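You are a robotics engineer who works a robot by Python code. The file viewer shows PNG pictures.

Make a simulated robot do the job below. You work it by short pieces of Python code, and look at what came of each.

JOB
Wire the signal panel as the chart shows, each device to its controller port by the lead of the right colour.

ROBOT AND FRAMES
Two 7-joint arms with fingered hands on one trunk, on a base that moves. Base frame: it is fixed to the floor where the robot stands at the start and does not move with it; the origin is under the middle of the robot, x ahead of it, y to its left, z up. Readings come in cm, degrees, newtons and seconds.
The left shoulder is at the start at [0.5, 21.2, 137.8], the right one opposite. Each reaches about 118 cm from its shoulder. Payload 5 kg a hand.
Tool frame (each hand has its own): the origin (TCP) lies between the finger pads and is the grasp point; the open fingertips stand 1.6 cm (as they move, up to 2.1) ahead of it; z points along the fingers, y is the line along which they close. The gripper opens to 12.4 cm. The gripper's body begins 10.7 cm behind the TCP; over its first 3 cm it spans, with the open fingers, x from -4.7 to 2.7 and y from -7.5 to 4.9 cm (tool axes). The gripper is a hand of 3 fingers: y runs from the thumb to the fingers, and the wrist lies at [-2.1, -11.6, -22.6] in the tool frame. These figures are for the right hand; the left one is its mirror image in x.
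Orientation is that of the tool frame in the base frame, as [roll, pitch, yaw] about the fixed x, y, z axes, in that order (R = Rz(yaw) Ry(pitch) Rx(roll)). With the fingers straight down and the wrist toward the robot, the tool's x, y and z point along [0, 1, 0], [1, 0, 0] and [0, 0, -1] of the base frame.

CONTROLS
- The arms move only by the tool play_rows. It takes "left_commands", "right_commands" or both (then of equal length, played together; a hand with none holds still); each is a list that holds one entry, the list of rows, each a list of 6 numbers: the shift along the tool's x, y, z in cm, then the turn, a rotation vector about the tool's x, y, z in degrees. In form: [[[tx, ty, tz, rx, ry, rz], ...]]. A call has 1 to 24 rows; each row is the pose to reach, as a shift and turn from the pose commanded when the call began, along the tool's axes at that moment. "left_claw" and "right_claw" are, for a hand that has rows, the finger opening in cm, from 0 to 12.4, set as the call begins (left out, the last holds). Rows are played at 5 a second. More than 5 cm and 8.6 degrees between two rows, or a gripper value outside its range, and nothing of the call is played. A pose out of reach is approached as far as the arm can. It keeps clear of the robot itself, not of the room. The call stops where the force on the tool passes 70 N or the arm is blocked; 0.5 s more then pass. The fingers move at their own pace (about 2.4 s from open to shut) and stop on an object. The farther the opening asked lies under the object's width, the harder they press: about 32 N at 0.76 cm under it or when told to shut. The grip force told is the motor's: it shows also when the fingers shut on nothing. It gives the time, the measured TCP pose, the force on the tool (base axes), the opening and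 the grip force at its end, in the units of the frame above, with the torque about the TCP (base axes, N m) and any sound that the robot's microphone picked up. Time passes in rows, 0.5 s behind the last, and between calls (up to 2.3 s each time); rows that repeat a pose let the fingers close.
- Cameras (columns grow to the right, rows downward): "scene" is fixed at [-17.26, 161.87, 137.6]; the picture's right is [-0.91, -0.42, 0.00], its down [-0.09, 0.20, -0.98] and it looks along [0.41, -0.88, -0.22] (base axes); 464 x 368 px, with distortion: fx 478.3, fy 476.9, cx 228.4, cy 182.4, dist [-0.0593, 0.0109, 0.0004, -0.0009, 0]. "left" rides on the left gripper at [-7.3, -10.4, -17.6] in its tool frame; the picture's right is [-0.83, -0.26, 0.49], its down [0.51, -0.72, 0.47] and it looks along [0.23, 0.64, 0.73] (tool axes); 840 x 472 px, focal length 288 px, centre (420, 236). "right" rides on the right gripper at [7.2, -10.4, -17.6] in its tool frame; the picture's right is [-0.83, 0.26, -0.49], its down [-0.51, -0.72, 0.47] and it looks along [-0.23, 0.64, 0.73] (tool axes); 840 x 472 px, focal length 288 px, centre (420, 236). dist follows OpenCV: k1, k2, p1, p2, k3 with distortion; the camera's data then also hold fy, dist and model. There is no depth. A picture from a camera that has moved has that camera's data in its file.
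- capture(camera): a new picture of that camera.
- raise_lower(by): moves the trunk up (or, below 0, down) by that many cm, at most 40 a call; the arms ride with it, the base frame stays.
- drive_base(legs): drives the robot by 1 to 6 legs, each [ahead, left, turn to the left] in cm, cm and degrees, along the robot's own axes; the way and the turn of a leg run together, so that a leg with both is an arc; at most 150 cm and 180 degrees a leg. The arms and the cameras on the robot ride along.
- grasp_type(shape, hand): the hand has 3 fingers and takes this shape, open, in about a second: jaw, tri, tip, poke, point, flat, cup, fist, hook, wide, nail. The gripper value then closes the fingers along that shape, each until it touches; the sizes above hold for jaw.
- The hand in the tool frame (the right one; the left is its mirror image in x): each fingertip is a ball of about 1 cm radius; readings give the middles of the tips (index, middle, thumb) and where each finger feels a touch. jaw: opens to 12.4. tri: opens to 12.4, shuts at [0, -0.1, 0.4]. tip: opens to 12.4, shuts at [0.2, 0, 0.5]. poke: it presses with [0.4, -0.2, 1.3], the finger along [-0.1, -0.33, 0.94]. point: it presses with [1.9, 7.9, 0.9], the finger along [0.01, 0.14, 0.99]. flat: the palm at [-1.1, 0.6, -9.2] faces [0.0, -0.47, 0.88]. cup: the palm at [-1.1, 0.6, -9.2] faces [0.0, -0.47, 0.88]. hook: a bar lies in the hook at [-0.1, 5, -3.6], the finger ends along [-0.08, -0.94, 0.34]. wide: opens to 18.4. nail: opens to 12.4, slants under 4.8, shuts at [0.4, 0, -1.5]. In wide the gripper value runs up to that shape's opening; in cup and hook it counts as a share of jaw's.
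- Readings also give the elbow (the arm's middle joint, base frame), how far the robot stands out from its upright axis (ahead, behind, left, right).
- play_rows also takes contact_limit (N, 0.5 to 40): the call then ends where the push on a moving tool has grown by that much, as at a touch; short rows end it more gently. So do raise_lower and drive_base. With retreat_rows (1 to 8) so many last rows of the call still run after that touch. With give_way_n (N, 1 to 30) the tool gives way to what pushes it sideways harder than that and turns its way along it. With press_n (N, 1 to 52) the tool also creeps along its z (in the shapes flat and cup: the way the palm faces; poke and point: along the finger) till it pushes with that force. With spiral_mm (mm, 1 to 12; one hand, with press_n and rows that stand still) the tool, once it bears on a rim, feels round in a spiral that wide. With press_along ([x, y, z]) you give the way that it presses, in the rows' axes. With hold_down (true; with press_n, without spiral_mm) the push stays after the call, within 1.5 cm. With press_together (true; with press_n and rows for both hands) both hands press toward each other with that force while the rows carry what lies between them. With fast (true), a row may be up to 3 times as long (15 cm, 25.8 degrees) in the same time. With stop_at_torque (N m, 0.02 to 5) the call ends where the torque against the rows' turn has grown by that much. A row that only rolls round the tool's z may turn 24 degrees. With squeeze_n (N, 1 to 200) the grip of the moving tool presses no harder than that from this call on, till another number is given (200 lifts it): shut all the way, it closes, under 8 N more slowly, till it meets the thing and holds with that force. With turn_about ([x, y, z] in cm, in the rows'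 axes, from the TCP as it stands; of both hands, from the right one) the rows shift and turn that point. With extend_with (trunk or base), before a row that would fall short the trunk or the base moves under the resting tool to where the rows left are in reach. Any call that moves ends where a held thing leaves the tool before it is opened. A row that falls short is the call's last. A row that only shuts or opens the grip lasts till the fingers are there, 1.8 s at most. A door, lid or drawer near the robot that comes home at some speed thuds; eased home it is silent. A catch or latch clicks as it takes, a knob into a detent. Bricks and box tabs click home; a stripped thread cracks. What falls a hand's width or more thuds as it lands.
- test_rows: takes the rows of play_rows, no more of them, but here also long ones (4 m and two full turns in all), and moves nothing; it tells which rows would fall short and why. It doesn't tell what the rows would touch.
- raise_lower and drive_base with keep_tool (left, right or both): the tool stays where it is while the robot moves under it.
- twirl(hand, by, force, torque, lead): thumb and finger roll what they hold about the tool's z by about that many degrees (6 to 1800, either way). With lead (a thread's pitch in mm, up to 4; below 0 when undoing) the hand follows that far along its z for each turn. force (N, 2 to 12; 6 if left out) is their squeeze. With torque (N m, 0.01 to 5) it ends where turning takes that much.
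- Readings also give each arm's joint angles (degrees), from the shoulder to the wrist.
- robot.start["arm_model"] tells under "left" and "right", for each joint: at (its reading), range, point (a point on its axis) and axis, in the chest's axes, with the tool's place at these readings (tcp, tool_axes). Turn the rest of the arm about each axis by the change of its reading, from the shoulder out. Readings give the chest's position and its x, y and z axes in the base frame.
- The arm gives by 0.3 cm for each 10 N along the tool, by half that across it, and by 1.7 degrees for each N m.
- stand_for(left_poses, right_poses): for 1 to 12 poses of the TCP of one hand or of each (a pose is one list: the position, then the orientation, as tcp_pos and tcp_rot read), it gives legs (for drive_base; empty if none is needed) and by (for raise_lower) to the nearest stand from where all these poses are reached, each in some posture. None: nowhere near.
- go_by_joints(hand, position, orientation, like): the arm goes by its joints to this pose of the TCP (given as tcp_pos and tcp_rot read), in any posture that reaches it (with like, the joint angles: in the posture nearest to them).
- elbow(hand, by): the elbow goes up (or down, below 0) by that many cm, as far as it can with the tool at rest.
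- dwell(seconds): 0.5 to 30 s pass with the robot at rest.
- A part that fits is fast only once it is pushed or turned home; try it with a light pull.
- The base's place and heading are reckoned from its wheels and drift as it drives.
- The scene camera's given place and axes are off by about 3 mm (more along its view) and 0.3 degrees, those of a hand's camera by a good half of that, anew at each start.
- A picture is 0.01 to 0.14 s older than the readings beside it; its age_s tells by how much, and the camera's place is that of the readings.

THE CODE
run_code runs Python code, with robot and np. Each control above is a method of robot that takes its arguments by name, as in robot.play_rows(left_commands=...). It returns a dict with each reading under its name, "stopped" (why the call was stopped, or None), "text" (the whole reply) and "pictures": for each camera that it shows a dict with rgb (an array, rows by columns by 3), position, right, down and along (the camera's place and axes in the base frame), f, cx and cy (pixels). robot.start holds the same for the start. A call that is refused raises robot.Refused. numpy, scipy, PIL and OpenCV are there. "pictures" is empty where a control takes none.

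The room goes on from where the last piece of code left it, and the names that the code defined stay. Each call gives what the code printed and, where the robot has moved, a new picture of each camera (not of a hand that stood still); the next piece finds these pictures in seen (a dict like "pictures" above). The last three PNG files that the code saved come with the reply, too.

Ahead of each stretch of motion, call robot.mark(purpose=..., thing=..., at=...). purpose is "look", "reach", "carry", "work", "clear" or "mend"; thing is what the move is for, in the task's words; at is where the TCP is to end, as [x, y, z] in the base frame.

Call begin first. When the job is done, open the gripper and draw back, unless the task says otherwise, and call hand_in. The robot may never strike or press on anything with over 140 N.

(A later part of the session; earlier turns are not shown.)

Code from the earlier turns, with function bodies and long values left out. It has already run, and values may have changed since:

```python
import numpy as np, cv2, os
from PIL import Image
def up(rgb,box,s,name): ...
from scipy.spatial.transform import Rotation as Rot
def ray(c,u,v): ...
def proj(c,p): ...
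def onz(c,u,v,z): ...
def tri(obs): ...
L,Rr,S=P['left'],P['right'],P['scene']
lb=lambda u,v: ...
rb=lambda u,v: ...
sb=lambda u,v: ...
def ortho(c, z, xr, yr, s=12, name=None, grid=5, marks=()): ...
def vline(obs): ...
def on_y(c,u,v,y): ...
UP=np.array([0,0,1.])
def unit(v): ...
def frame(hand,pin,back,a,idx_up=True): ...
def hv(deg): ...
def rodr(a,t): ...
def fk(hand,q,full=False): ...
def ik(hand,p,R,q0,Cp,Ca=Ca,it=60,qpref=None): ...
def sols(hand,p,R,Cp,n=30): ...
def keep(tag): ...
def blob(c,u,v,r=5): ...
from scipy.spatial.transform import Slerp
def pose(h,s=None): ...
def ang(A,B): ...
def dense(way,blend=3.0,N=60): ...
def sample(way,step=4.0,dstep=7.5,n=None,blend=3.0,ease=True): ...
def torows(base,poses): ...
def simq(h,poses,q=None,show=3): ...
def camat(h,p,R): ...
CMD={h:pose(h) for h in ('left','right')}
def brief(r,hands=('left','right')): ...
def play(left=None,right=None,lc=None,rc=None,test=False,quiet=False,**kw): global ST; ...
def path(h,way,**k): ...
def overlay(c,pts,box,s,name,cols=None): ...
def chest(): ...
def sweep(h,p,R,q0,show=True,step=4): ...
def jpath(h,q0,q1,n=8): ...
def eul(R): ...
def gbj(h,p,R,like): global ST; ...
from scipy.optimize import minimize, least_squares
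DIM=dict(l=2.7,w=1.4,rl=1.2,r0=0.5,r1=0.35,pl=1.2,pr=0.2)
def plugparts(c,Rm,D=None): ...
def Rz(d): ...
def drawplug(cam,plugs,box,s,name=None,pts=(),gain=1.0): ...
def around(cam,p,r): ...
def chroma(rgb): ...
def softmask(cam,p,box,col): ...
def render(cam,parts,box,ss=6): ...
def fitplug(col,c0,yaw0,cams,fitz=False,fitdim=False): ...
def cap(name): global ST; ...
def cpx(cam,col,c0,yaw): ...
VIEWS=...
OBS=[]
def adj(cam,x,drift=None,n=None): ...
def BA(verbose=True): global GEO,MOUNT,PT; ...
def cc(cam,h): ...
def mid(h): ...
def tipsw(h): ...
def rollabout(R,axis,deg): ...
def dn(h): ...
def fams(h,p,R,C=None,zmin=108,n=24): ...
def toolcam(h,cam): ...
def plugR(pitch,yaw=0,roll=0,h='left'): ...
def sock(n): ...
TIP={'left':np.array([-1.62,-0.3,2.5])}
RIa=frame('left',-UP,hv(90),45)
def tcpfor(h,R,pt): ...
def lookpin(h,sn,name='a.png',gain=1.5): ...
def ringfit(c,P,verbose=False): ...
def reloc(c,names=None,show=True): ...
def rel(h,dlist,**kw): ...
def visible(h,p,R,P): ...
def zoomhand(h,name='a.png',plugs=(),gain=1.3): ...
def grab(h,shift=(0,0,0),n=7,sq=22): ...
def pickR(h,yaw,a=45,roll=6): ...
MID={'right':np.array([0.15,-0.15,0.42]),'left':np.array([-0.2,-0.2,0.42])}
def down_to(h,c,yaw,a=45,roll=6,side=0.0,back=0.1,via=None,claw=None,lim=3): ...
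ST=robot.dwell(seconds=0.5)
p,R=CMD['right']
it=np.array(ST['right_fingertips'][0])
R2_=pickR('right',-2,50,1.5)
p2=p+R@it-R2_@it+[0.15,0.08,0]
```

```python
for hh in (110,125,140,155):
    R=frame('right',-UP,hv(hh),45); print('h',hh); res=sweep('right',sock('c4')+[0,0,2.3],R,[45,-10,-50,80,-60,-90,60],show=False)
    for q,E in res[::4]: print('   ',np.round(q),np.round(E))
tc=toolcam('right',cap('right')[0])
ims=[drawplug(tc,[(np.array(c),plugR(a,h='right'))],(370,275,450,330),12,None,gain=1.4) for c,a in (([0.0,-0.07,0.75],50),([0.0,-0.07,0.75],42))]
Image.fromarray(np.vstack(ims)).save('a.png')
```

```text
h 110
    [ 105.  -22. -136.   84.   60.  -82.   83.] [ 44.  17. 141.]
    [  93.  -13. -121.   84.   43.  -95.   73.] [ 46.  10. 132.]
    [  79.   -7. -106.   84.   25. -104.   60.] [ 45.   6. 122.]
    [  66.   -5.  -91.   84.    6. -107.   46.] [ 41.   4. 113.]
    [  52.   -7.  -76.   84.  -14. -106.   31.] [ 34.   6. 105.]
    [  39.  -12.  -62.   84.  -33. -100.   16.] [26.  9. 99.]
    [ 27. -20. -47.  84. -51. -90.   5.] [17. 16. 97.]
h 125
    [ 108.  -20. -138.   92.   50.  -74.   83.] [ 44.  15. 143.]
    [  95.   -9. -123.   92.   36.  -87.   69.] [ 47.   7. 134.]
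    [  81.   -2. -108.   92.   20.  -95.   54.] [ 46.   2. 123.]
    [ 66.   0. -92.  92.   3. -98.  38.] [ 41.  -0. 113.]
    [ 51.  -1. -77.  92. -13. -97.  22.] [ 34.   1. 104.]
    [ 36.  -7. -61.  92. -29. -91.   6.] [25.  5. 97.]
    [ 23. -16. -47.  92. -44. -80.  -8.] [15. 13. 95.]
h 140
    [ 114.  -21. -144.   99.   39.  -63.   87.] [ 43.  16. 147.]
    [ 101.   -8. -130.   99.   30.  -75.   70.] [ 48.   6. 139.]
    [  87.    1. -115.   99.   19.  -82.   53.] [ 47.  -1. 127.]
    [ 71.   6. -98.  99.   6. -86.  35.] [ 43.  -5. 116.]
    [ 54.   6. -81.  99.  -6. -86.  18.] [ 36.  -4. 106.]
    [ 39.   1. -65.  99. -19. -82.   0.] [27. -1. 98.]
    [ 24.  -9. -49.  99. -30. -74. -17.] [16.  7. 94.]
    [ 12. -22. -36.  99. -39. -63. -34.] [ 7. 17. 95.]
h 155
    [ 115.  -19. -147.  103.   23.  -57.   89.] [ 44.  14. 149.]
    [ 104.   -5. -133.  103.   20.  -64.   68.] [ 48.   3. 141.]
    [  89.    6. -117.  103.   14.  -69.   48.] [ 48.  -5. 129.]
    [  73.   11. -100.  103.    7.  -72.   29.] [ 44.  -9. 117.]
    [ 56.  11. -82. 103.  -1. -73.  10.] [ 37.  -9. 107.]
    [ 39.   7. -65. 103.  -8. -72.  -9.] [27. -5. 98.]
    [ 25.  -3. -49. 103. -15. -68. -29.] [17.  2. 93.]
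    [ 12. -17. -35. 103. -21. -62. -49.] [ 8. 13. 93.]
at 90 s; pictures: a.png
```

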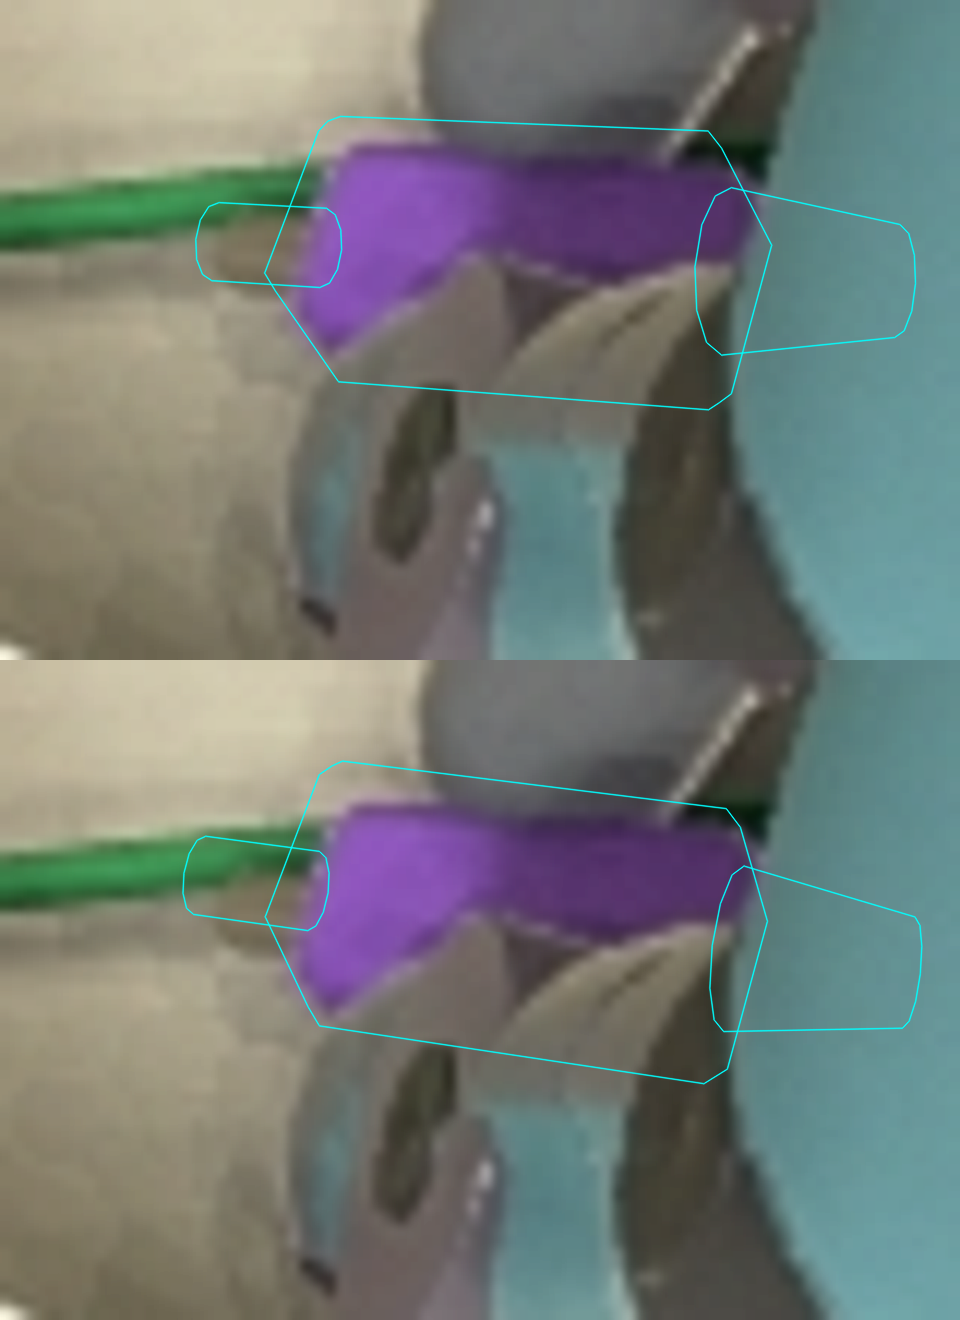

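```python
def pin_from_px(h,u,v,y):
    tc=toolcam(h,{'rgb':None}); o,d=ray(tc,u,v); return o+d*(y-o[1])/d[1]
print(pin_from_px('left',453.5,300.2,-0.2),TIP['left'])
TIP['right']=pin_from_px('right',387.6,295.8,-0.07); print(TIP['right'])
RI=frame('right',-UP,hv(125),50)
hov=tcpfor('right',RI,sock('c4')+[0,0,2.0]); print(hov)
p,R=CMD['right']; Sx=Slerp([0,1],Rot.from_matrix([R,RI]))
pr=[(p+[0,0,0.5],R),(p+[-0.1,0,1.3],R)]+sample([(p+[-0.1,0,1.3],R),(np.array([70,13,97.]),Sx(0.12).as_matrix()),(np.array([63,30,101.]),Sx(0.7).as_matrix()),(hov+[0,-1,3],Sx(0.97).as_matrix()),(hov,RI)],step=3.8,dstep=8)
print(len(pr)); simq('right',pr)
RL=Slerp([0,1],Rot.from_matrix([RIa,frame('left',(-1,0,0),UP,45)]))(0.3).as_matrix()
pl=path('left',[((58,68,110),RL)],step=3); simq('left',pl,show=10)
t=play(pl,pr,test=True)
```

```text
[-1.73 -0.2   2.97] [-1.62 -0.3   2.5 ]
[ 1.32 -0.07  2.6 ]
[59.86 39.52 94.83]
22
0 True [ 28.   3. -35.  89. -43. -91. 138.] elbow [20. -3. 94.] wrist [ 56.  22. 101.]
3 True [ 29.   4. -39.  97. -43. -96. 126.] elbow [20. -5. 94.] wrist [ 53.  23. 107.]
6 True [  32.    7.  -46.  104.  -41. -100.  105.] elbow [23. -7. 95.] wrist [ 49.  25. 111.]
9 True [  36.    9.  -54.  106.  -37. -101.   87.] elbow [26. -8. 97.] wrist [ 47.  28. 112.]
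12 True [  42.    8.  -60.  107.  -30. -102.   68.] elbow [29. -7. 99.] wrist [ 45.  31. 115.]
15 True [  47.    6.  -65.  106.  -22. -102.   51.] elbow [ 32.  -5. 102.] wrist [ 44.  35. 117.]
18 True [  52.    3.  -71.  102.  -13. -101.   35.] elbow [ 35.  -2. 104.] wrist [ 43.  39. 116.]
21 True [ 54.  -0. -76.  95.  -7. -98.  24.] elbow [ 36.   0. 105.] wrist [ 43.  43. 113.]
0 True [  68.   68.  -67.   97.  133. -104. -161.] elbow [ 20.  82. 129.] wrist [ 60.  66. 126.]
4 False [  77.   65.  -73.   78.  132. -115. -149.] elbow [ 23.  81. 130.] wrist [ 67.  75. 127.]
5 False [  85.   64.  -85.   73.  134. -115. -150.] elbow [ 25.  80. 133.] wrist [ 69.  77. 127.]
6 False [  95.   61.  -99.   66.  137. -115. -151.] elbow [ 27.  79. 136.] wrist [ 70.  79. 128.]
7 False [  99.   60. -108.   63.  140. -115. -152.] elbow [ 28.  79. 138.] wrist [ 71.  80. 128.]
every row is in reach
left fingertips at the last pose, as now bent (base frame): [[55.7, 66.9, 110.0], [59.6, 69.6, 115.2], [60.4, 69.0, 108.8]]
right fingertips at the last pose, as now bent (base frame): [[61.1, 40.2, 93.9], [57.6, 42.3, 100.7], [58.7, 38.4, 94.2]]
at 90 s; pictures: scene
```

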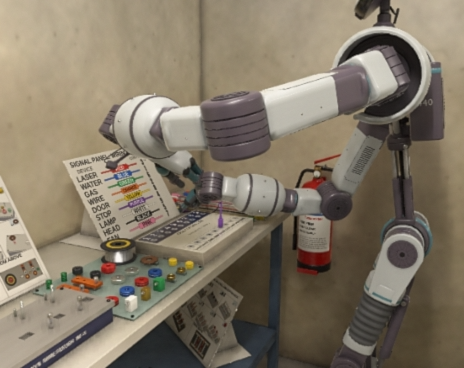

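```python
RL=Slerp([0,1],Rot.from_matrix([RIa,frame('left',(-1,0,0),UP,45)]))(0.15).as_matrix()
pl=path('left',[((50,65,106),RL)],step=2.5); simq('left',pl,show=10)
robot.mark(purpose='carry',thing='purple lead, far plug to port 4',at=[float(x) for x in hov])
r=play(pl,pr,squeeze_n=20,rc=0); print(r['right_fingertips'])
```

```text
0 True [  68.   69.  -67.   98.  132. -104. -162.] elbow [ 19.  83. 129.] wrist [ 60.  65. 125.]
7 True [  69.   70.  -69.   82.  129. -114. -159.] elbow [ 19.  83. 130.] wrist [ 62.  78. 124.]
left err [ 0.12 -0.01 -0.2 ] 0.6
right err [-0.12  0.08 -0.21] 0.25
t 95.3 stopped: None
left p [50.12, 64.99, 105.8] rot [168.4, -33.5, -72.5] F [0.7, -0.2, -0.1] w 3.49 g 0.1 q [68.9, 69.7, -69.0, 81.1, 129.4, -114.8, -159.6] elb [18.83, 83.04, 129.41]
right p [59.74, 39.6, 94.62] rot [-179.8, 40.2, 125.1] F [-0.7, 0.0, 0.0] w 0.61 g 8.8 q [53.0, -0.4, -75.7, 94.8, -7.5, -97.8, 23.9] elb [35.48, 0.54, 105.12]
  | right_touch: [[0.12, 0.78, 0.59], -, [0.06, -0.61, 0.27]]
  | left joints allow a turn about the tool's z of: [10.0, -160.0]
  | right joints allow a turn about the tool's z of: [80.0, -150.0]
  | stops so far: 1
[[0.31, 1.48, 0.58], [-1.1, -0.37, -7.14], [-0.17, -1.39, 0.3]]
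at 95 s; pictures: scene, right, left
```

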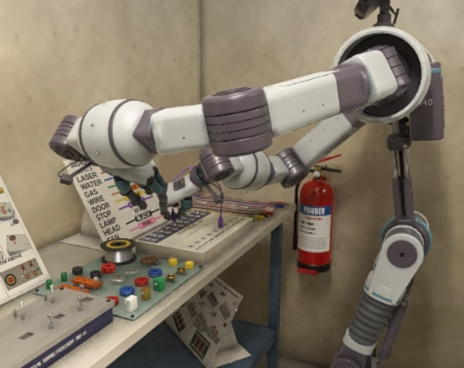

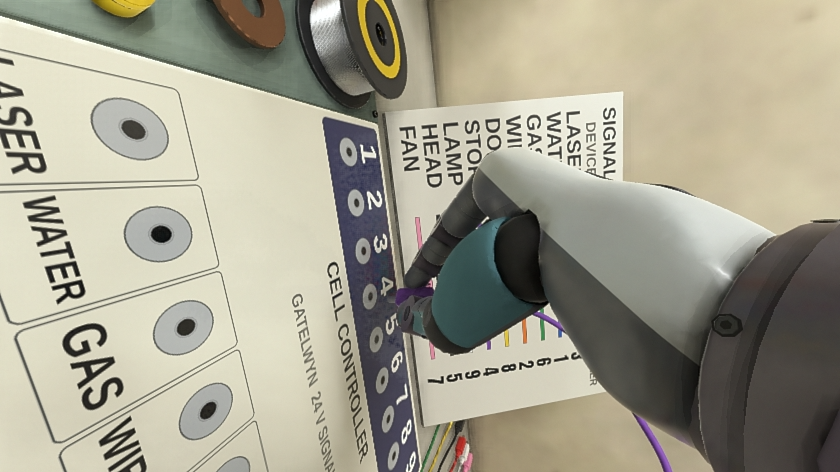

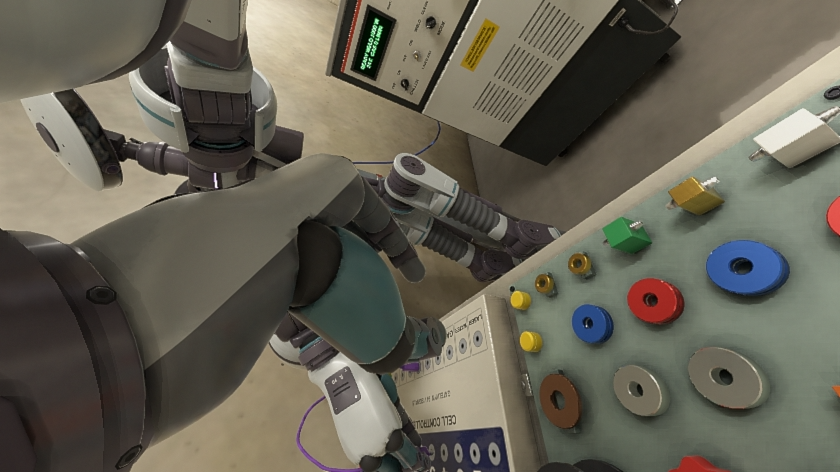

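```python
R12=cap('right')[0]; c12=reloc(cc(R12,'right'))
im=overlay(c12,[sock('c4')+[0,0,z] for z in (0,1,2,3,4,5)],(350,265,450,335),12,None); Image.fromarray(np.clip(im*1.6,0,255).astype(np.uint8)).save('a.png')
L12=cap('left')[0]; cl=reloc(cc(L12,'left'))
overlay(cl,[sock('c4')+[0,0,z] for z in (0,1,2,3,4,5)],(370,410,470,472),11,'b.png')
overlay(seen['scene'],[sock('c4')+[0,0,z] for z in (0,1,2,3,4,5)],(140,170,260,250),11,'c.png');
```

```text
reloc [('c1', [-0.05, -0.12]), ('c2', [-0.04, -0.12]), ('c3', [-0.04, -0.13]), ('c4', [-0.03, -0.16]), ('c5', [-0.04, -0.14]), ('c6', [-0.04, -0.15]), ('c7', [-0.03, -0.15]), ('d1', [-0.04, -0.15]), ('d2', [-0.04, -0.16]), ('d3', [-0.04, -0.16])] [ 0.04  0.16 -0.04 -0.01 -0.08 -0.05] 0.2619810837219916
reloc [('c3', [-0.03, 0.23]), ('c4', [-0.03, 0.23]), ('d1', [0.02, 0.24]), ('d2', [0.01, 0.23]), ('d3', [-0.0, 0.22]), ('d5', [0.03, 0.21]), ('d8', [0.01, 0.21]), ('d9', [-0.04, 0.19])] [ 0.01 -0.12  0.08  0.02 -0.01  0.01] 0.17102433298077813
at 96 s; pictures: a.png, b.png, c.png
```

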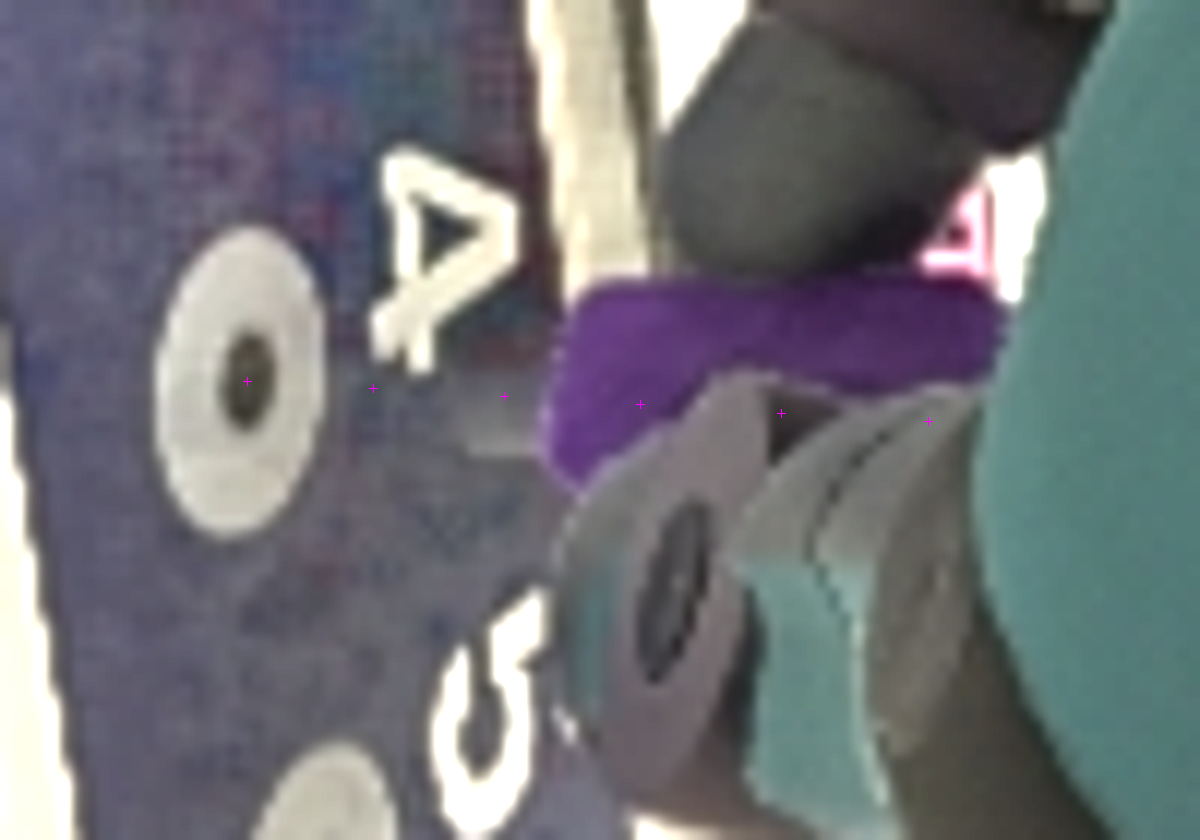

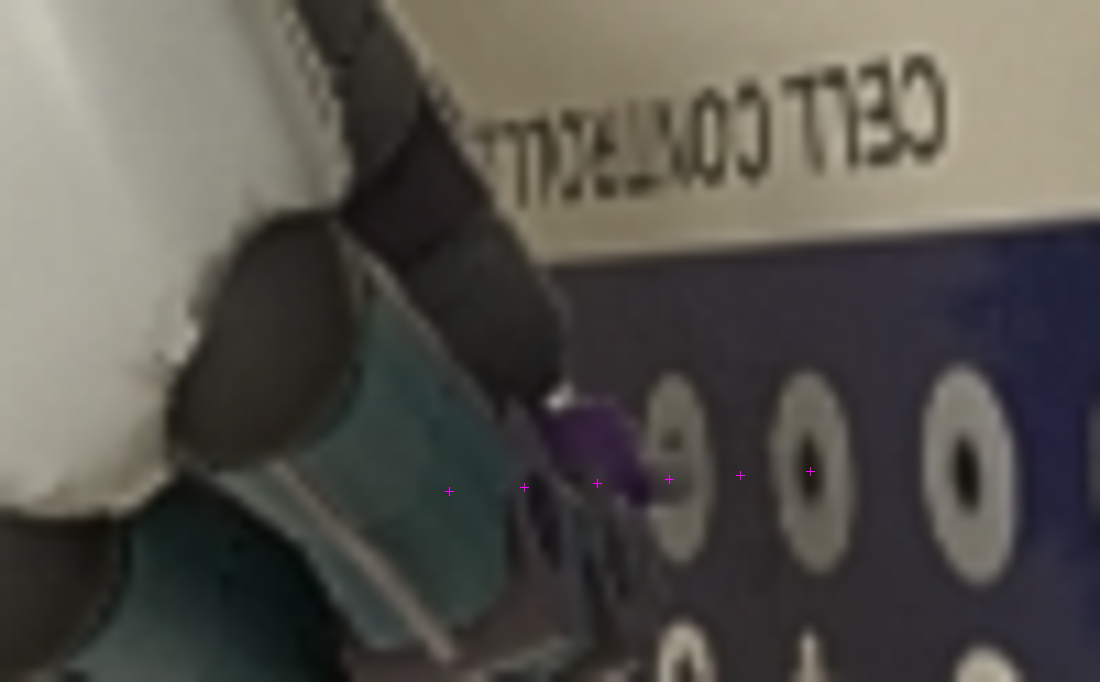

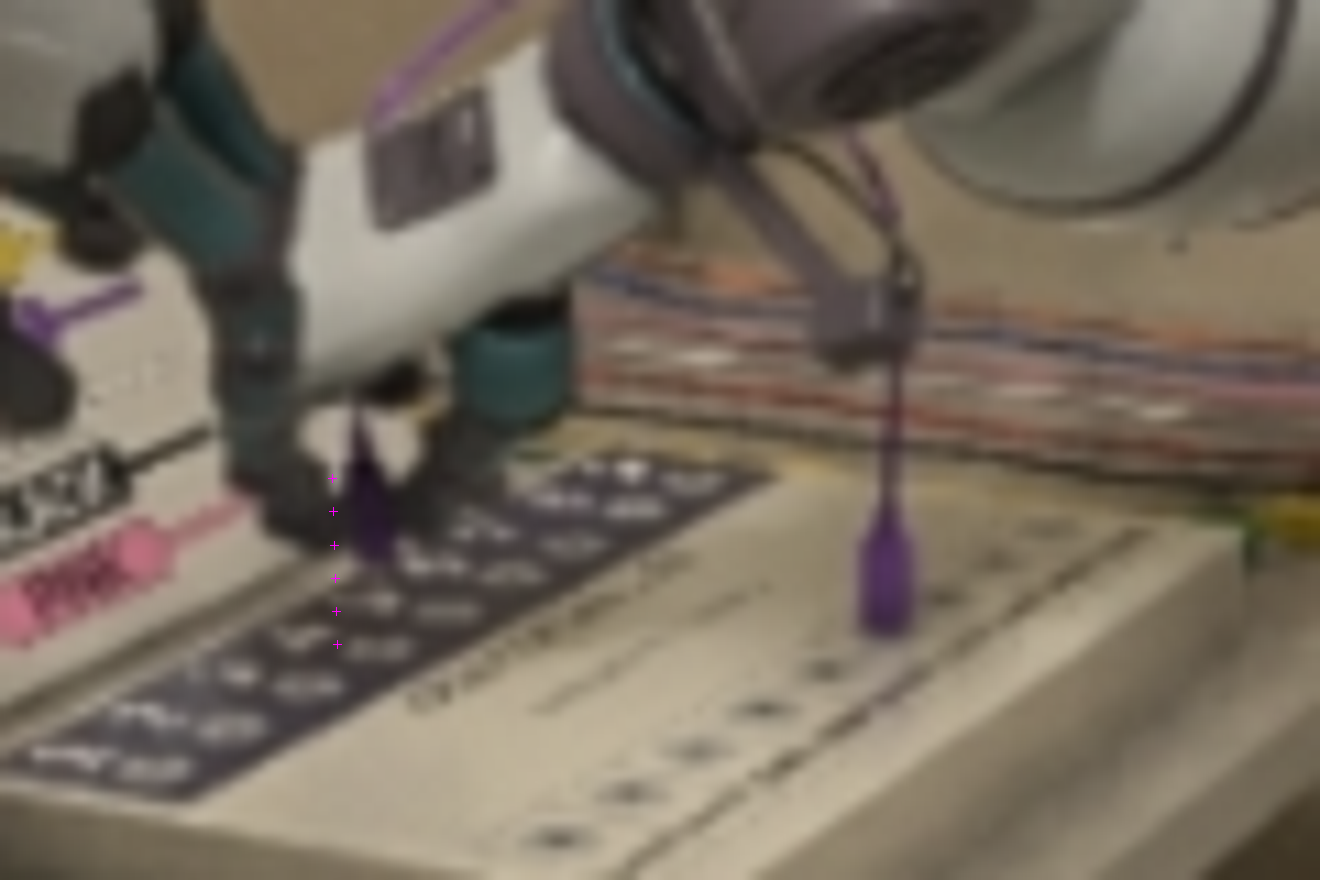

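```python
tipw,e=tri([(c12,387.2,298.9),(cl,432.3,452.3)]); print('tip-socket',tipw-sock('c4'),e)
o,d=ray(c12,387.2,298.9); p,R=pose('right'); tw2=c12['position']+ (cc(R12,'right')['position']*0)
tip_tool=pin_from_px('right',387.2,298.9,0.04); print(tip_tool, 'by y-constraint', o+d*np.linalg.norm(tip_tool-toolcam('right',R12)['position'])-sock('c4'))
def lower(h,off,tilt=(0,0),height=2.0,lim=3):
    """off: pin tip minus socket (x,y); tilt: lean of the plug's top (deg toward x, y)"""
    p,R=CMD[h]; tip=p+R@TIP[h]
    R2=Rot.from_rotvec(np.radians([tilt[1],-tilt[0],0])).as_matrix()@R
    p2=tip-R2@TIP[h]-[off[0],off[1],0]
    zs=list(np.arange(0.5,height-0.45,0.5))+[height+z for z in (-0.35,-0.1,0.15,0.4,0.6,0.8,1.0)]
    ps=[(p2-[0,0,z],R2) for z in zs]
    r=play(ps if h=='left' else None,ps if h=='right' else None,contact_limit=lim); CMD[h]=(pose(h)[0],R2); print('sank',p2[2]-pose(h)[0][2]); return r
```

```text
tip-socket [-0.07 -0.11  1.64] [0.01, 0.01]
[1.06 0.04 3.31] by y-constraint [ 0.42 -0.33  1.31]
at 96 s; pictures: none, as the robot has not moved
```

```python
robot.mark(purpose='work',thing='purple plug into port 4',at=[59.8,39.7,92.3])
r=lower('right',(-0.07,-0.11),tilt=(5,0.5),height=1.65)
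c=reloc(cc(cap('right')[0],'right'))
im=overlay(c,[sock('c4')+[0,0,z] for z in (0,1,2,3,4,5)],(350,265,450,335),10,None); Image.fromarray(np.clip(im*1.6,0,255).astype(np.uint8)).save('a.png')
```

```text
right err [-0.12 -0.14  0.58] 0.38
t 98.1 stopped: stopped in row 7 (right hand): the force on the tool changed by as much as was asked; the commanded pose now lies on the row's line, as far along as the tool got
right p [59.57, 39.46, 92.73] rot [174.4, 42.6, 121.3] F [-0.2, 0.4, -0.4] w 0.66 g 12.3 q [52.3, 0.4, -79.2, 94.4, -12.6, -95.7, 27.6] elb [34.74, 0.0, 104.42]
  | right_touch: [[0.19, 0.8, 0.62], -, [-0.06, -0.67, 0.32]]
  | right joints allow a turn about the tool's z of: [80.0, -160.0]
  | stops so far: 1
  | stopped in row 7 (right hand): the force on the tool changed by as much as was asked; the commanded pose now lies on the row's line, as far along as the tool got
sank 2.069008146746853
reloc [('c1', [0.05, -0.12]), ('c2', [0.07, -0.15]), ('c3', [0.08, -0.19]), ('c5', [0.08, -0.27]), ('c6', [0.12, -0.3]), ('c7', [0.13, -0.32]), ('d1', [-0.01, -0.16]), ('d2', [0.0, -0.2]), ('d3', [0.02, -0.24])] [ 0.05  0.2  -0.12  0.02 -0.15 -0.14] 0.3093759588274452
at 98 s; pictures: scene, right, a.png
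```

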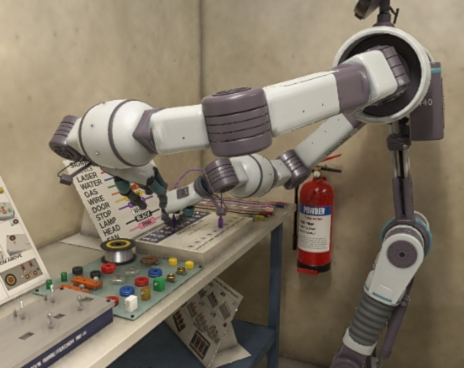

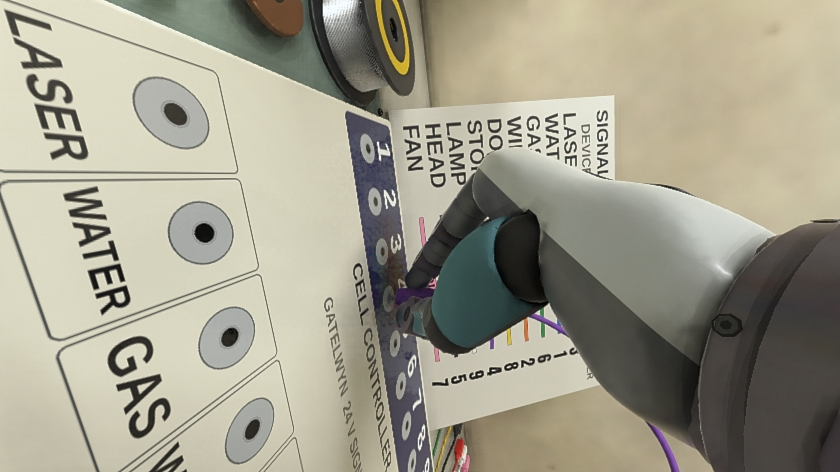

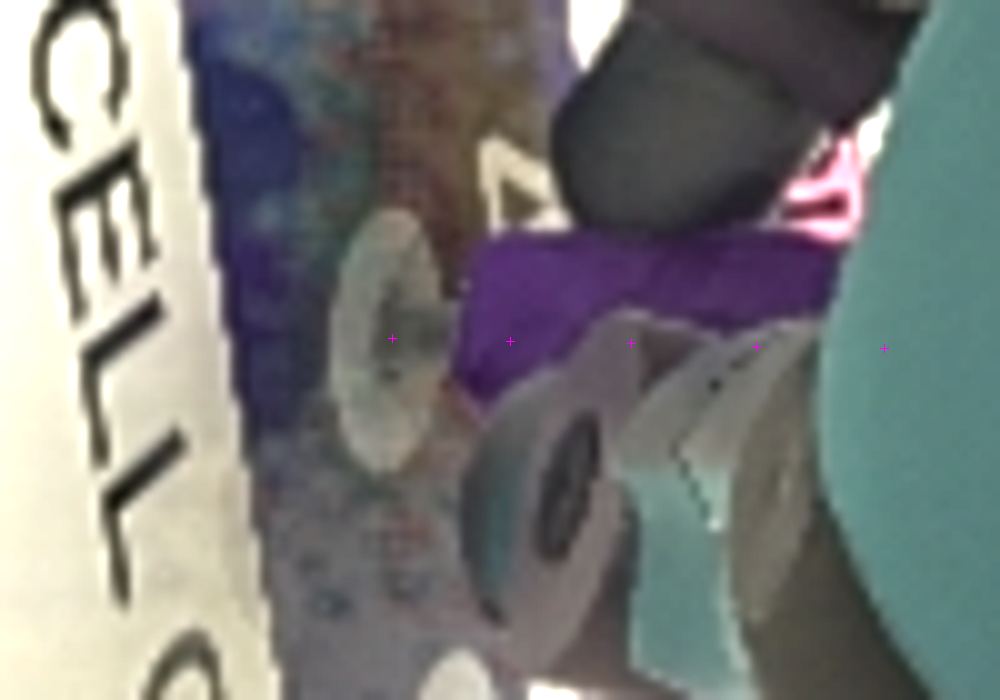

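```python
def push(h,N=15,n=8):
    p,R=CMD[h]; ps=[(p,R)]*n
    r=play(ps if h=='left' else None,ps if h=='right' else None,press_n=N,press_along=dn(h)); print('SNAP' if 'snap' in r['text'] else 'no snap',r[h+'_fingertips']); return r
r=push('right')
def lookin(h,sn,name='a.png',gain=1.6,d=0):
    c=reloc(cc(cap(h)[0],h),show=False); p,R=pose(h); y=unit(R[:,1]*[1,1,0]); Ru=np.column_stack([-UP,y,np.cross(-UP,y)])
    drawplug(c,[(sock(sn)+[0,0,DIM['l']/2+d],Ru)],(400,270,480,330) if h=='left' else (360,270,440,330),10,name,gain=gain,pts=[sock(sn)]); return c
c=lookin('right','c4')
```

```text
right err [-0.01  0.24 -0.73] 0.3
t 99.9 stopped: None
right p [59.56, 39.7, 92.0] rot [174.0, 42.6, 121.1] F [-1.0, 1.2, 15.0] w 0.82 g 19.6 q [51.7, 0.3, -79.4, 93.6, -13.3, -94.8, 28.0] elb [34.38, 0.18, 104.13]
  | left_mean force: [0.01, -0.03, 0.17]
  | right_mean force: [-0.75, 1.69, 10.52]
  | right_touch: [[0.15, 0.73, 0.56], -, [-0.09, -0.64, 0.33]]
  | right joints allow a turn about the tool's z of: [80.0, -160.0]
  | stops so far: 1
no snap [[0.31, 1.48, 0.58], [-1.1, -0.37, -7.14], [-0.28, -1.29, 0.15]]
at 100 s; pictures: scene, right, a.png
```

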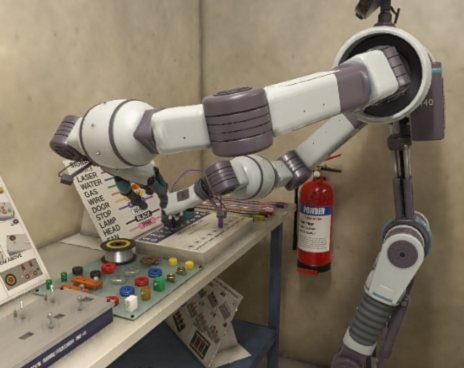

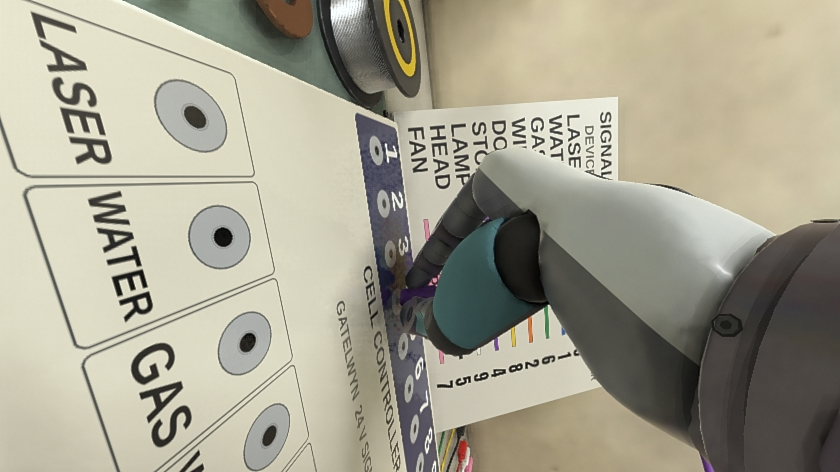

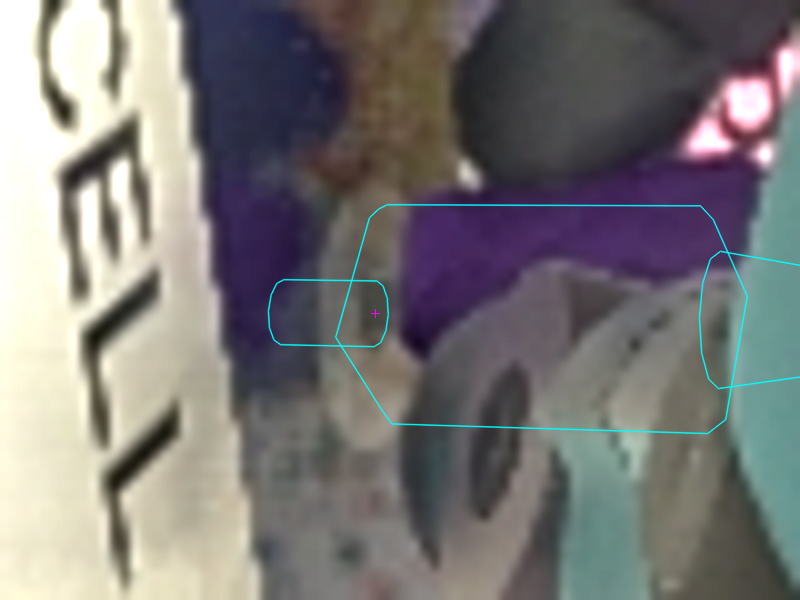

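```python
cl=reloc(cc(cap('left')[0],'left'),show=False)
p,R=pose('right'); y=unit(R[:,1]*[1,1,0]); Ru=np.column_stack([-UP,y,np.cross(-UP,y)])
drawplug(cl,[(sock('c4')+[0,0,1.8],Ru)],(390,425,470,472),14,'b.png',gain=1.8)
# calibrate the scene camera on the sockets and chart
sp={'d1':(552,838),'d2':(630,791),'d3':(697,748),'d4':(760,708),'d5':(826,668),'c1':(155,768),'c2':(228,724),'c3':(307,685),'c4':(376,647),'c5':(447,609),'d9':(1043,528)}
def rs(x): 
    c=adj(S,x); return np.r_[np.concatenate([(proj(c,sock(n))-(np.array([140,170])+(np.array(uv)+0.5)/11-0.5))/0.3 for n,uv in sp.items()]),x/0.4]
xs=least_squares(rs,np.zeros(6)).x; MOUNT['scene']=xs; print(xs,np.abs(rs(xs)[:-6]).max()*0.3)
cs=cc(seen['scene'],'scene')
drawplug(cs,[(sock('c4')+[0,0,1.8],Ru)],(155,195,195,240),20,'c.png',gain=1.8);
print(np.array(tipsw('right'))-sock('c4'))
```

```text
[-0.15 -0.06 -0.14  0.02 -0.37 -0.03] 0.39227945334968695
[[ 0.72  1.5   1.49]
 [-3.63  3.58  7.95]
 [-1.5  -0.24  1.99]]
at 100 s; pictures: b.png, c.png
```

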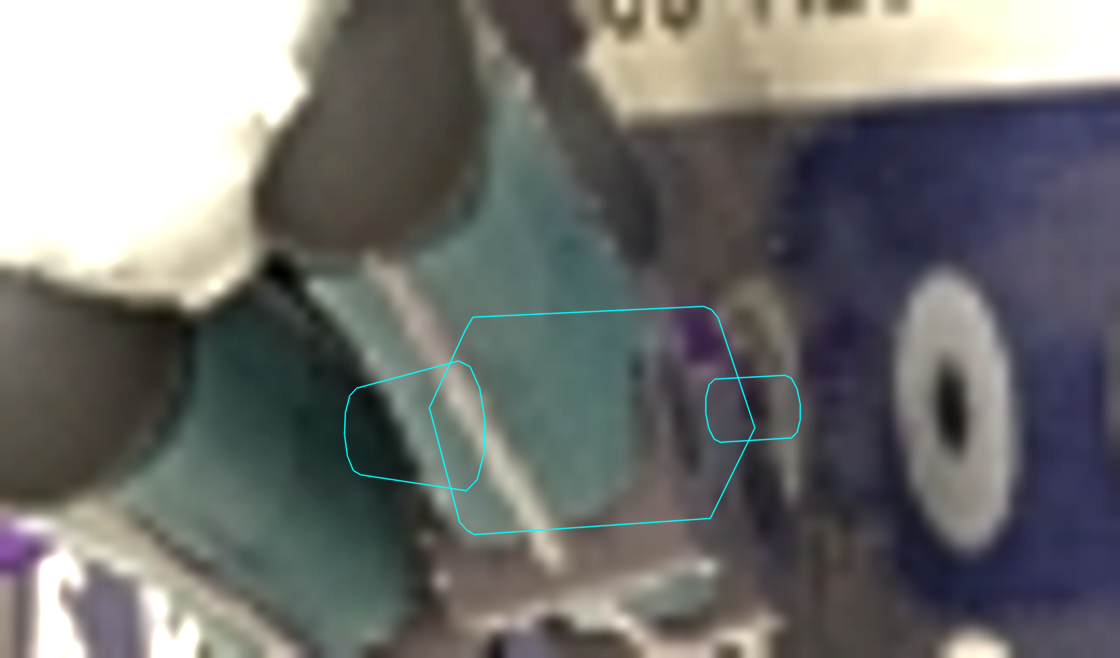

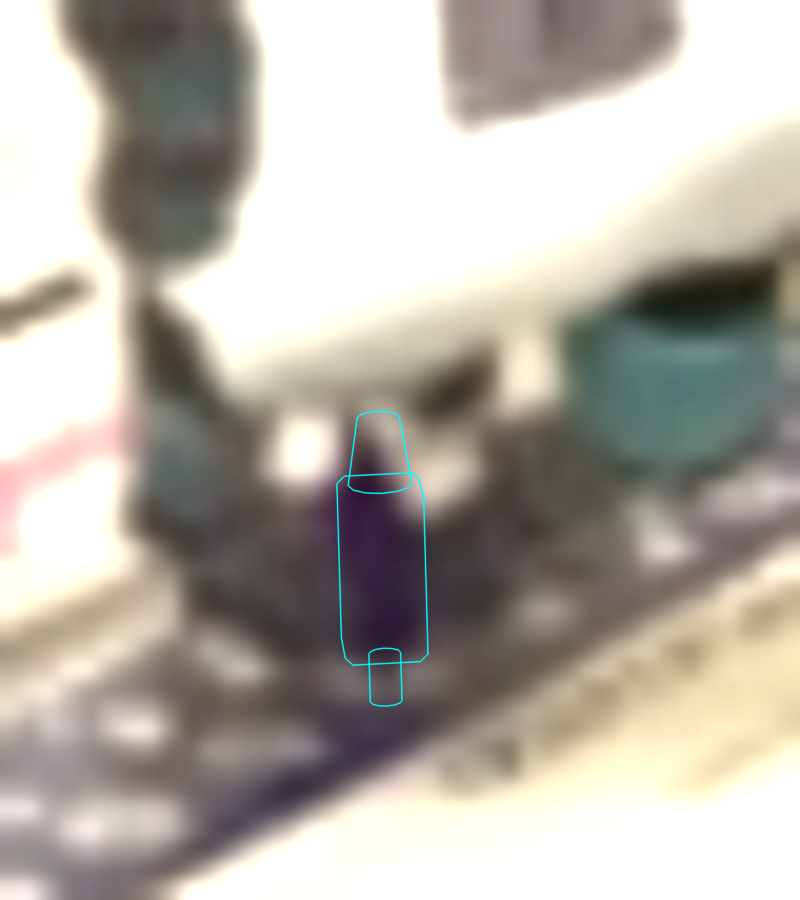

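```python
p,R=CMD['right']
r=play(None,[(p+[-0.03,-0.2,0],R)]+[(p+[-0.06,-0.38,0],R)]*6,press_n=15,press_along=dn('right')); print('SNAP' if 'snap' in r['text'] else 'no snap',r['right_fingertips'])
c=lookin('right','c4'); print(np.array(tipsw('right'))-sock('c4'))
```

```text
right err [ 0.01  0.19 -0.15] 0.13
t 101.5 stopped: None
right p [59.51, 39.51, 91.85] rot [173.9, 42.5, 121.0] F [-0.1, 3.3, 13.7] w 0.69 g 19.8 q [51.4, 0.7, -79.4, 93.9, -13.5, -94.5, 28.1] elb [34.47, -0.29, 103.63]
  | left_mean force: [-0.07, 0.02, -0.04]
  | right_mean force: [-0.56, 3.91, 10.84]
  | right_touch: [[0.2, 0.81, 0.63], -, [-0.05, -0.44, 0.23]]
  | right joints allow a turn about the tool's z of: [90.0, -160.0]
  | heard: snap
  | stops so far: 1
SNAP [[0.16, 1.44, 0.59], [-1.1, -0.37, -7.14], [-0.04, -1.34, 0.32]]
[[ 0.7   1.19  1.43]
 [-3.68  3.38  7.81]
 [-1.61 -0.39  1.54]]
at 102 s; pictures: scene, right, a.png
```

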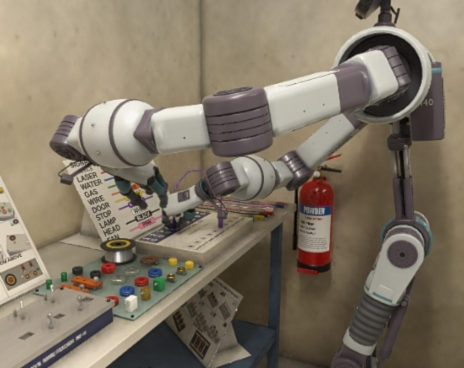

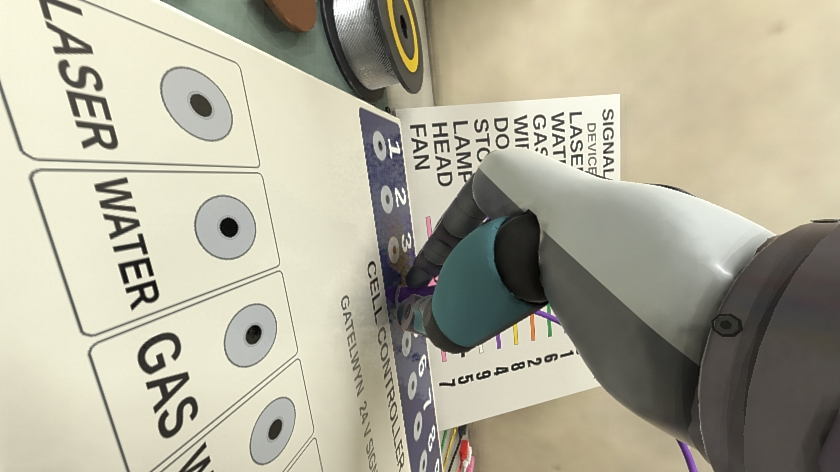

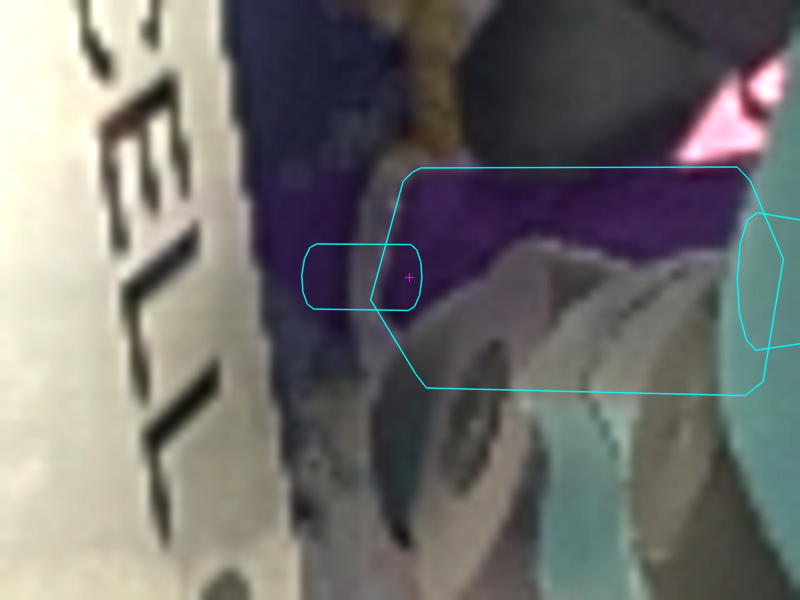

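```python
def release_rows(h,hdeg,rise=5):
    p,R=pose(h); F=np.array(ST[h+'_wrist_force']); CMD[h]=(p-0.045*F,R)
    return [(p,R)]*3,(p,R),p+hv(hdeg)*rise*0.5+[0,0,rise]
robot.mark(purpose='clear',thing='purple plug in port 4',at=[62,36,110])
hold,(p,R),p1=release_rows('right',125)
Rg=pickR('right',25,45,2); Sx=Slerp([0,1],Rot.from_matrix([R,Rg]))
pre=np.array([80,3.5,96.])
pr=hold+sample([(p,R),(p1,R),(np.array([60,39,110.]),Sx(0.1).as_matrix()),(np.array([68,12,110.]),Sx(0.7).as_matrix()),(pre,Rg)],step=4.6,dstep=8.3,blend=2.5)
print(len(pr)); simq('right',pr)
print(visible('right',pre,Rg,PT['far_green']))
t=play(None,pr,test=True)
```

```text
22
0 True [ 51.   1. -79.  94. -13. -95.  28.] elbow [ 34.  -0. 104.] wrist [ 41.  43. 109.]
3 True [ 52.  -0. -79.  95. -13. -97.  27.] elbow [ 35.   1. 105.] wrist [ 40.  44. 111.]
6 True [  56.   -2.  -71.  103.  -11. -106.   26.] elbow [ 37.   2. 108.] wrist [ 41.  43. 124.]
9 True [  52.    4.  -61.  111.  -15. -107.   38.] elbow [ 36.  -3. 105.] wrist [ 43.  35. 127.]
12 True [  45.   10.  -51.  116.  -17. -104.   53.] elbow [ 31.  -8. 102.] wrist [ 45.  26. 126.]
15 True [  38.   13.  -38.  120.  -18. -100.   67.] elbow [ 27. -12.  99.] wrist [ 47.  17. 126.]
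18 True [ 31.  12. -28. 111. -19. -87.  85.] elbow [ 22. -11.  96.] wrist [ 53.  10. 119.]
21 True [ 29.   8. -20.  98. -19. -74. 101.] elbow [21. -9. 95.] wrist [ 59.   6. 111.]
(array([338., 347.]), 52)
every row is in reach
right fingertips at the last pose, as now bent (base frame): [[81.3, 2.2, 95.5], [74.8, 1.0, 100.1], [79.7, 4.5, 95.6]]
at 102 s; pictures: scene
```

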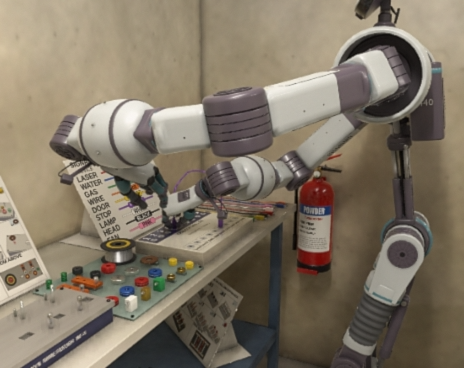

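```python
r=play(None,pr[:8],rc=2.5); assert not r['stopped']
robot.mark(purpose='reach',thing='green lead, far plug',at=[89.2,10,87.6])
r=play(None,pr[8:]); print(r['right_fingertips'])
```

```text
right err [ 0.18 -0.16  0.01] 0.34
t 103.6 stopped: None
right p [60.53, 37.64, 109.92] rot [165.4, 32.3, 106.1] F [-0.3, -0.4, -0.3] w 2.43 g 0.0 q [59.6, -0.4, -69.1, 105.6, -7.9, -108.9, 31.6] elb [39.0, 0.65, 109.59]
  | right joints allow a turn about the tool's z of: [60.0, -200.0]
  | stops so far: 1
right err [ 0.08 -0.3  -0.27] 0.17
t 107.0 stopped: None
right p [80.08, 3.2, 95.73] rot [-177.1, -44.9, 23.1] F [-0.4, 0.0, 0.0] w 2.43 g 0.1 q [30.4, 12.9, -24.2, 98.4, -16.4, -75.1, 105.6] elb [21.94, -12.3, 95.97]
  | right joints allow a turn about the tool's z of: [140.0, -360.0]
  | stops so far: 1
[[0.19, 2.18, 0.51], [-1.41, -0.5, -5.74], [0.0, -2.46, 0.4]]
at 107 s; pictures: scene, right
```

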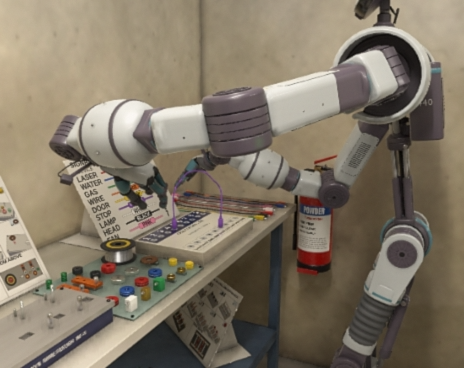

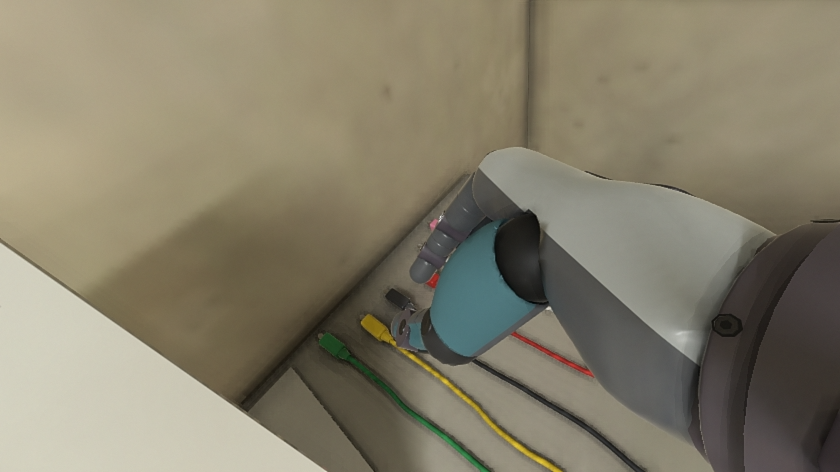

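```python
R13=cap('right')[0]; VIEWS['R12']=(R12,'right',1)
for n in ('c1','c2','c3','c4','c5','c6','c7','d1','d2','d3'): OBS.append(('R12',n,ringfit(c12,sock(n))[0],0.3))
ms=MOUNT['scene']; BA(False); MOUNT['scene']=ms; print(MOUNT,GEO); ZS=GEO[4]; ZP=GEO[6]
c13=cc(R13,'right')
fit={}
for col in ('green','yellow'):
    uv,c,y=cpx(c13,col,PT['far_'+col],0); fit[col]=(c,y); print(col,c,y,PT['far_'+col])
drawplug(c13,[(c,Rz(y)) for c,y in fit.values()],(290,280,420,380),8,'a.png')
ortho(c13,86.3,(70,96),(-2,22),36,'b.png',grid=1)
# rough sphere model of the right hand (tool frame), pinch about 2.4 open
HS=np.array([[0,-2.4,0.4,1.25],[0,-3.4,-1.9,1.4],[0,-3.8,-3.5,1.2],[0,-4.1,-5.1,1.5],[0,-4.3,-8.5,2.0],[0,-4.5,-12,2.3],
 [0.2,2.3,0.5,1.25],[0.3,3.45,-1.2,1.3],[0.6,4.6,-3.8,1.3],[0.8,4.5,-6.5,1.4],[0.8,4,-9,1.8],[-1.4,5.9,-3.3,1.3],[-1.4,3.9,-3.4,1.1],[-1.4,1.9,-3.5,1.2],[-1.3,-0.4,-5.7,1.0],[-1.6,4.8,-6.5,1.4],[-1.8,4,-9,1.8],
 [0.3,1,-11,2.4],[-2.3,1,-11,2.4],[0.3,-2,-13,2.4],[-2.3,-2,-13,2.4],[-2,-7,-16.5,4.2],[-2.1,-11.6,-22.6,5.5],[7.4,-11,-18.3,2.2],[3.5,-9,-17.5,1.0]])
def spheres(h,p,R):
    H=HS.copy()
    if h=='left': H[:,0]*=-1
    return p+H[:,:3]@R.T,H[:,3]
def chartdist(P):
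    a=np.array([73.0,86.3]); d=unit([13.4,26.6]); t=np.clip((P[:,[0,2]]-a)@d,0,29.8); q=a+t[:,None]*d
    return np.sqrt(((P[:,[0,2]]-q)**2).sum(1)+np.clip(14.15-P[:,1],0,None)**2)
def boxdist(P,lo,hi): return np.linalg.norm(np.maximum(np.maximum(np.array(lo)-P,P-np.array(hi)),0),axis=1)
def clear(h,p,R):
    P,r=spheres(h,np.array(p,float),R); out={}
    for n,d in (('chart',chartdist(P)),('wall',93.0-P[:,0]),('panel',boxdist(P,(42.4,17.4,80),(65.1,53,90))),('table',P[:,2]-86.05)):
        i=np.argmin(d-r); out[n]=(round(float(d[i]-r[i]),1),int(i))
    return out
for psi in (15,20,25,30):
    R=pickR('right',psi,45,2); print(psi,clear('right',np.array([89.3,10,87.3])-R@MID['right'],R))
```

```text
{'left': array([ 0.09, -0.08, -0.12, -0.01,  0.11, -0.06]), 'right': array([ 0.14,  0.17,  0.11, -0.31,  0.2 ,  0.09]), 'scene': array([-0.15, -0.06, -0.14,  0.02, -0.37, -0.03])} [60.17 47.67 35.15  3.8  90.   -0.15 86.83]
green [89.5   9.92 86.83] 5.235454471605757 [89.39  9.94 86.83]
yellow [87.    5.9  86.83] 0.0929220170468821 [86.98  5.89 86.83]
15 {'chart': (-0.1, 21), 'wall': (1.7, 6), 'panel': (7.6, 22), 'table': (-0.1, 6)}
20 {'chart': (0.6, 21), 'wall': (1.5, 6), 'panel': (7.8, 22), 'table': (-0.1, 6)}
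25 {'chart': (1.5, 21), 'wall': (1.3, 6), 'panel': (8.3, 22), 'table': (-0.1, 6)}
30 {'chart': (2.4, 21), 'wall': (1.1, 6), 'panel': (9.0, 22), 'table': (-0.1, 6)}
at 107 s; pictures: a.png, b.png
```

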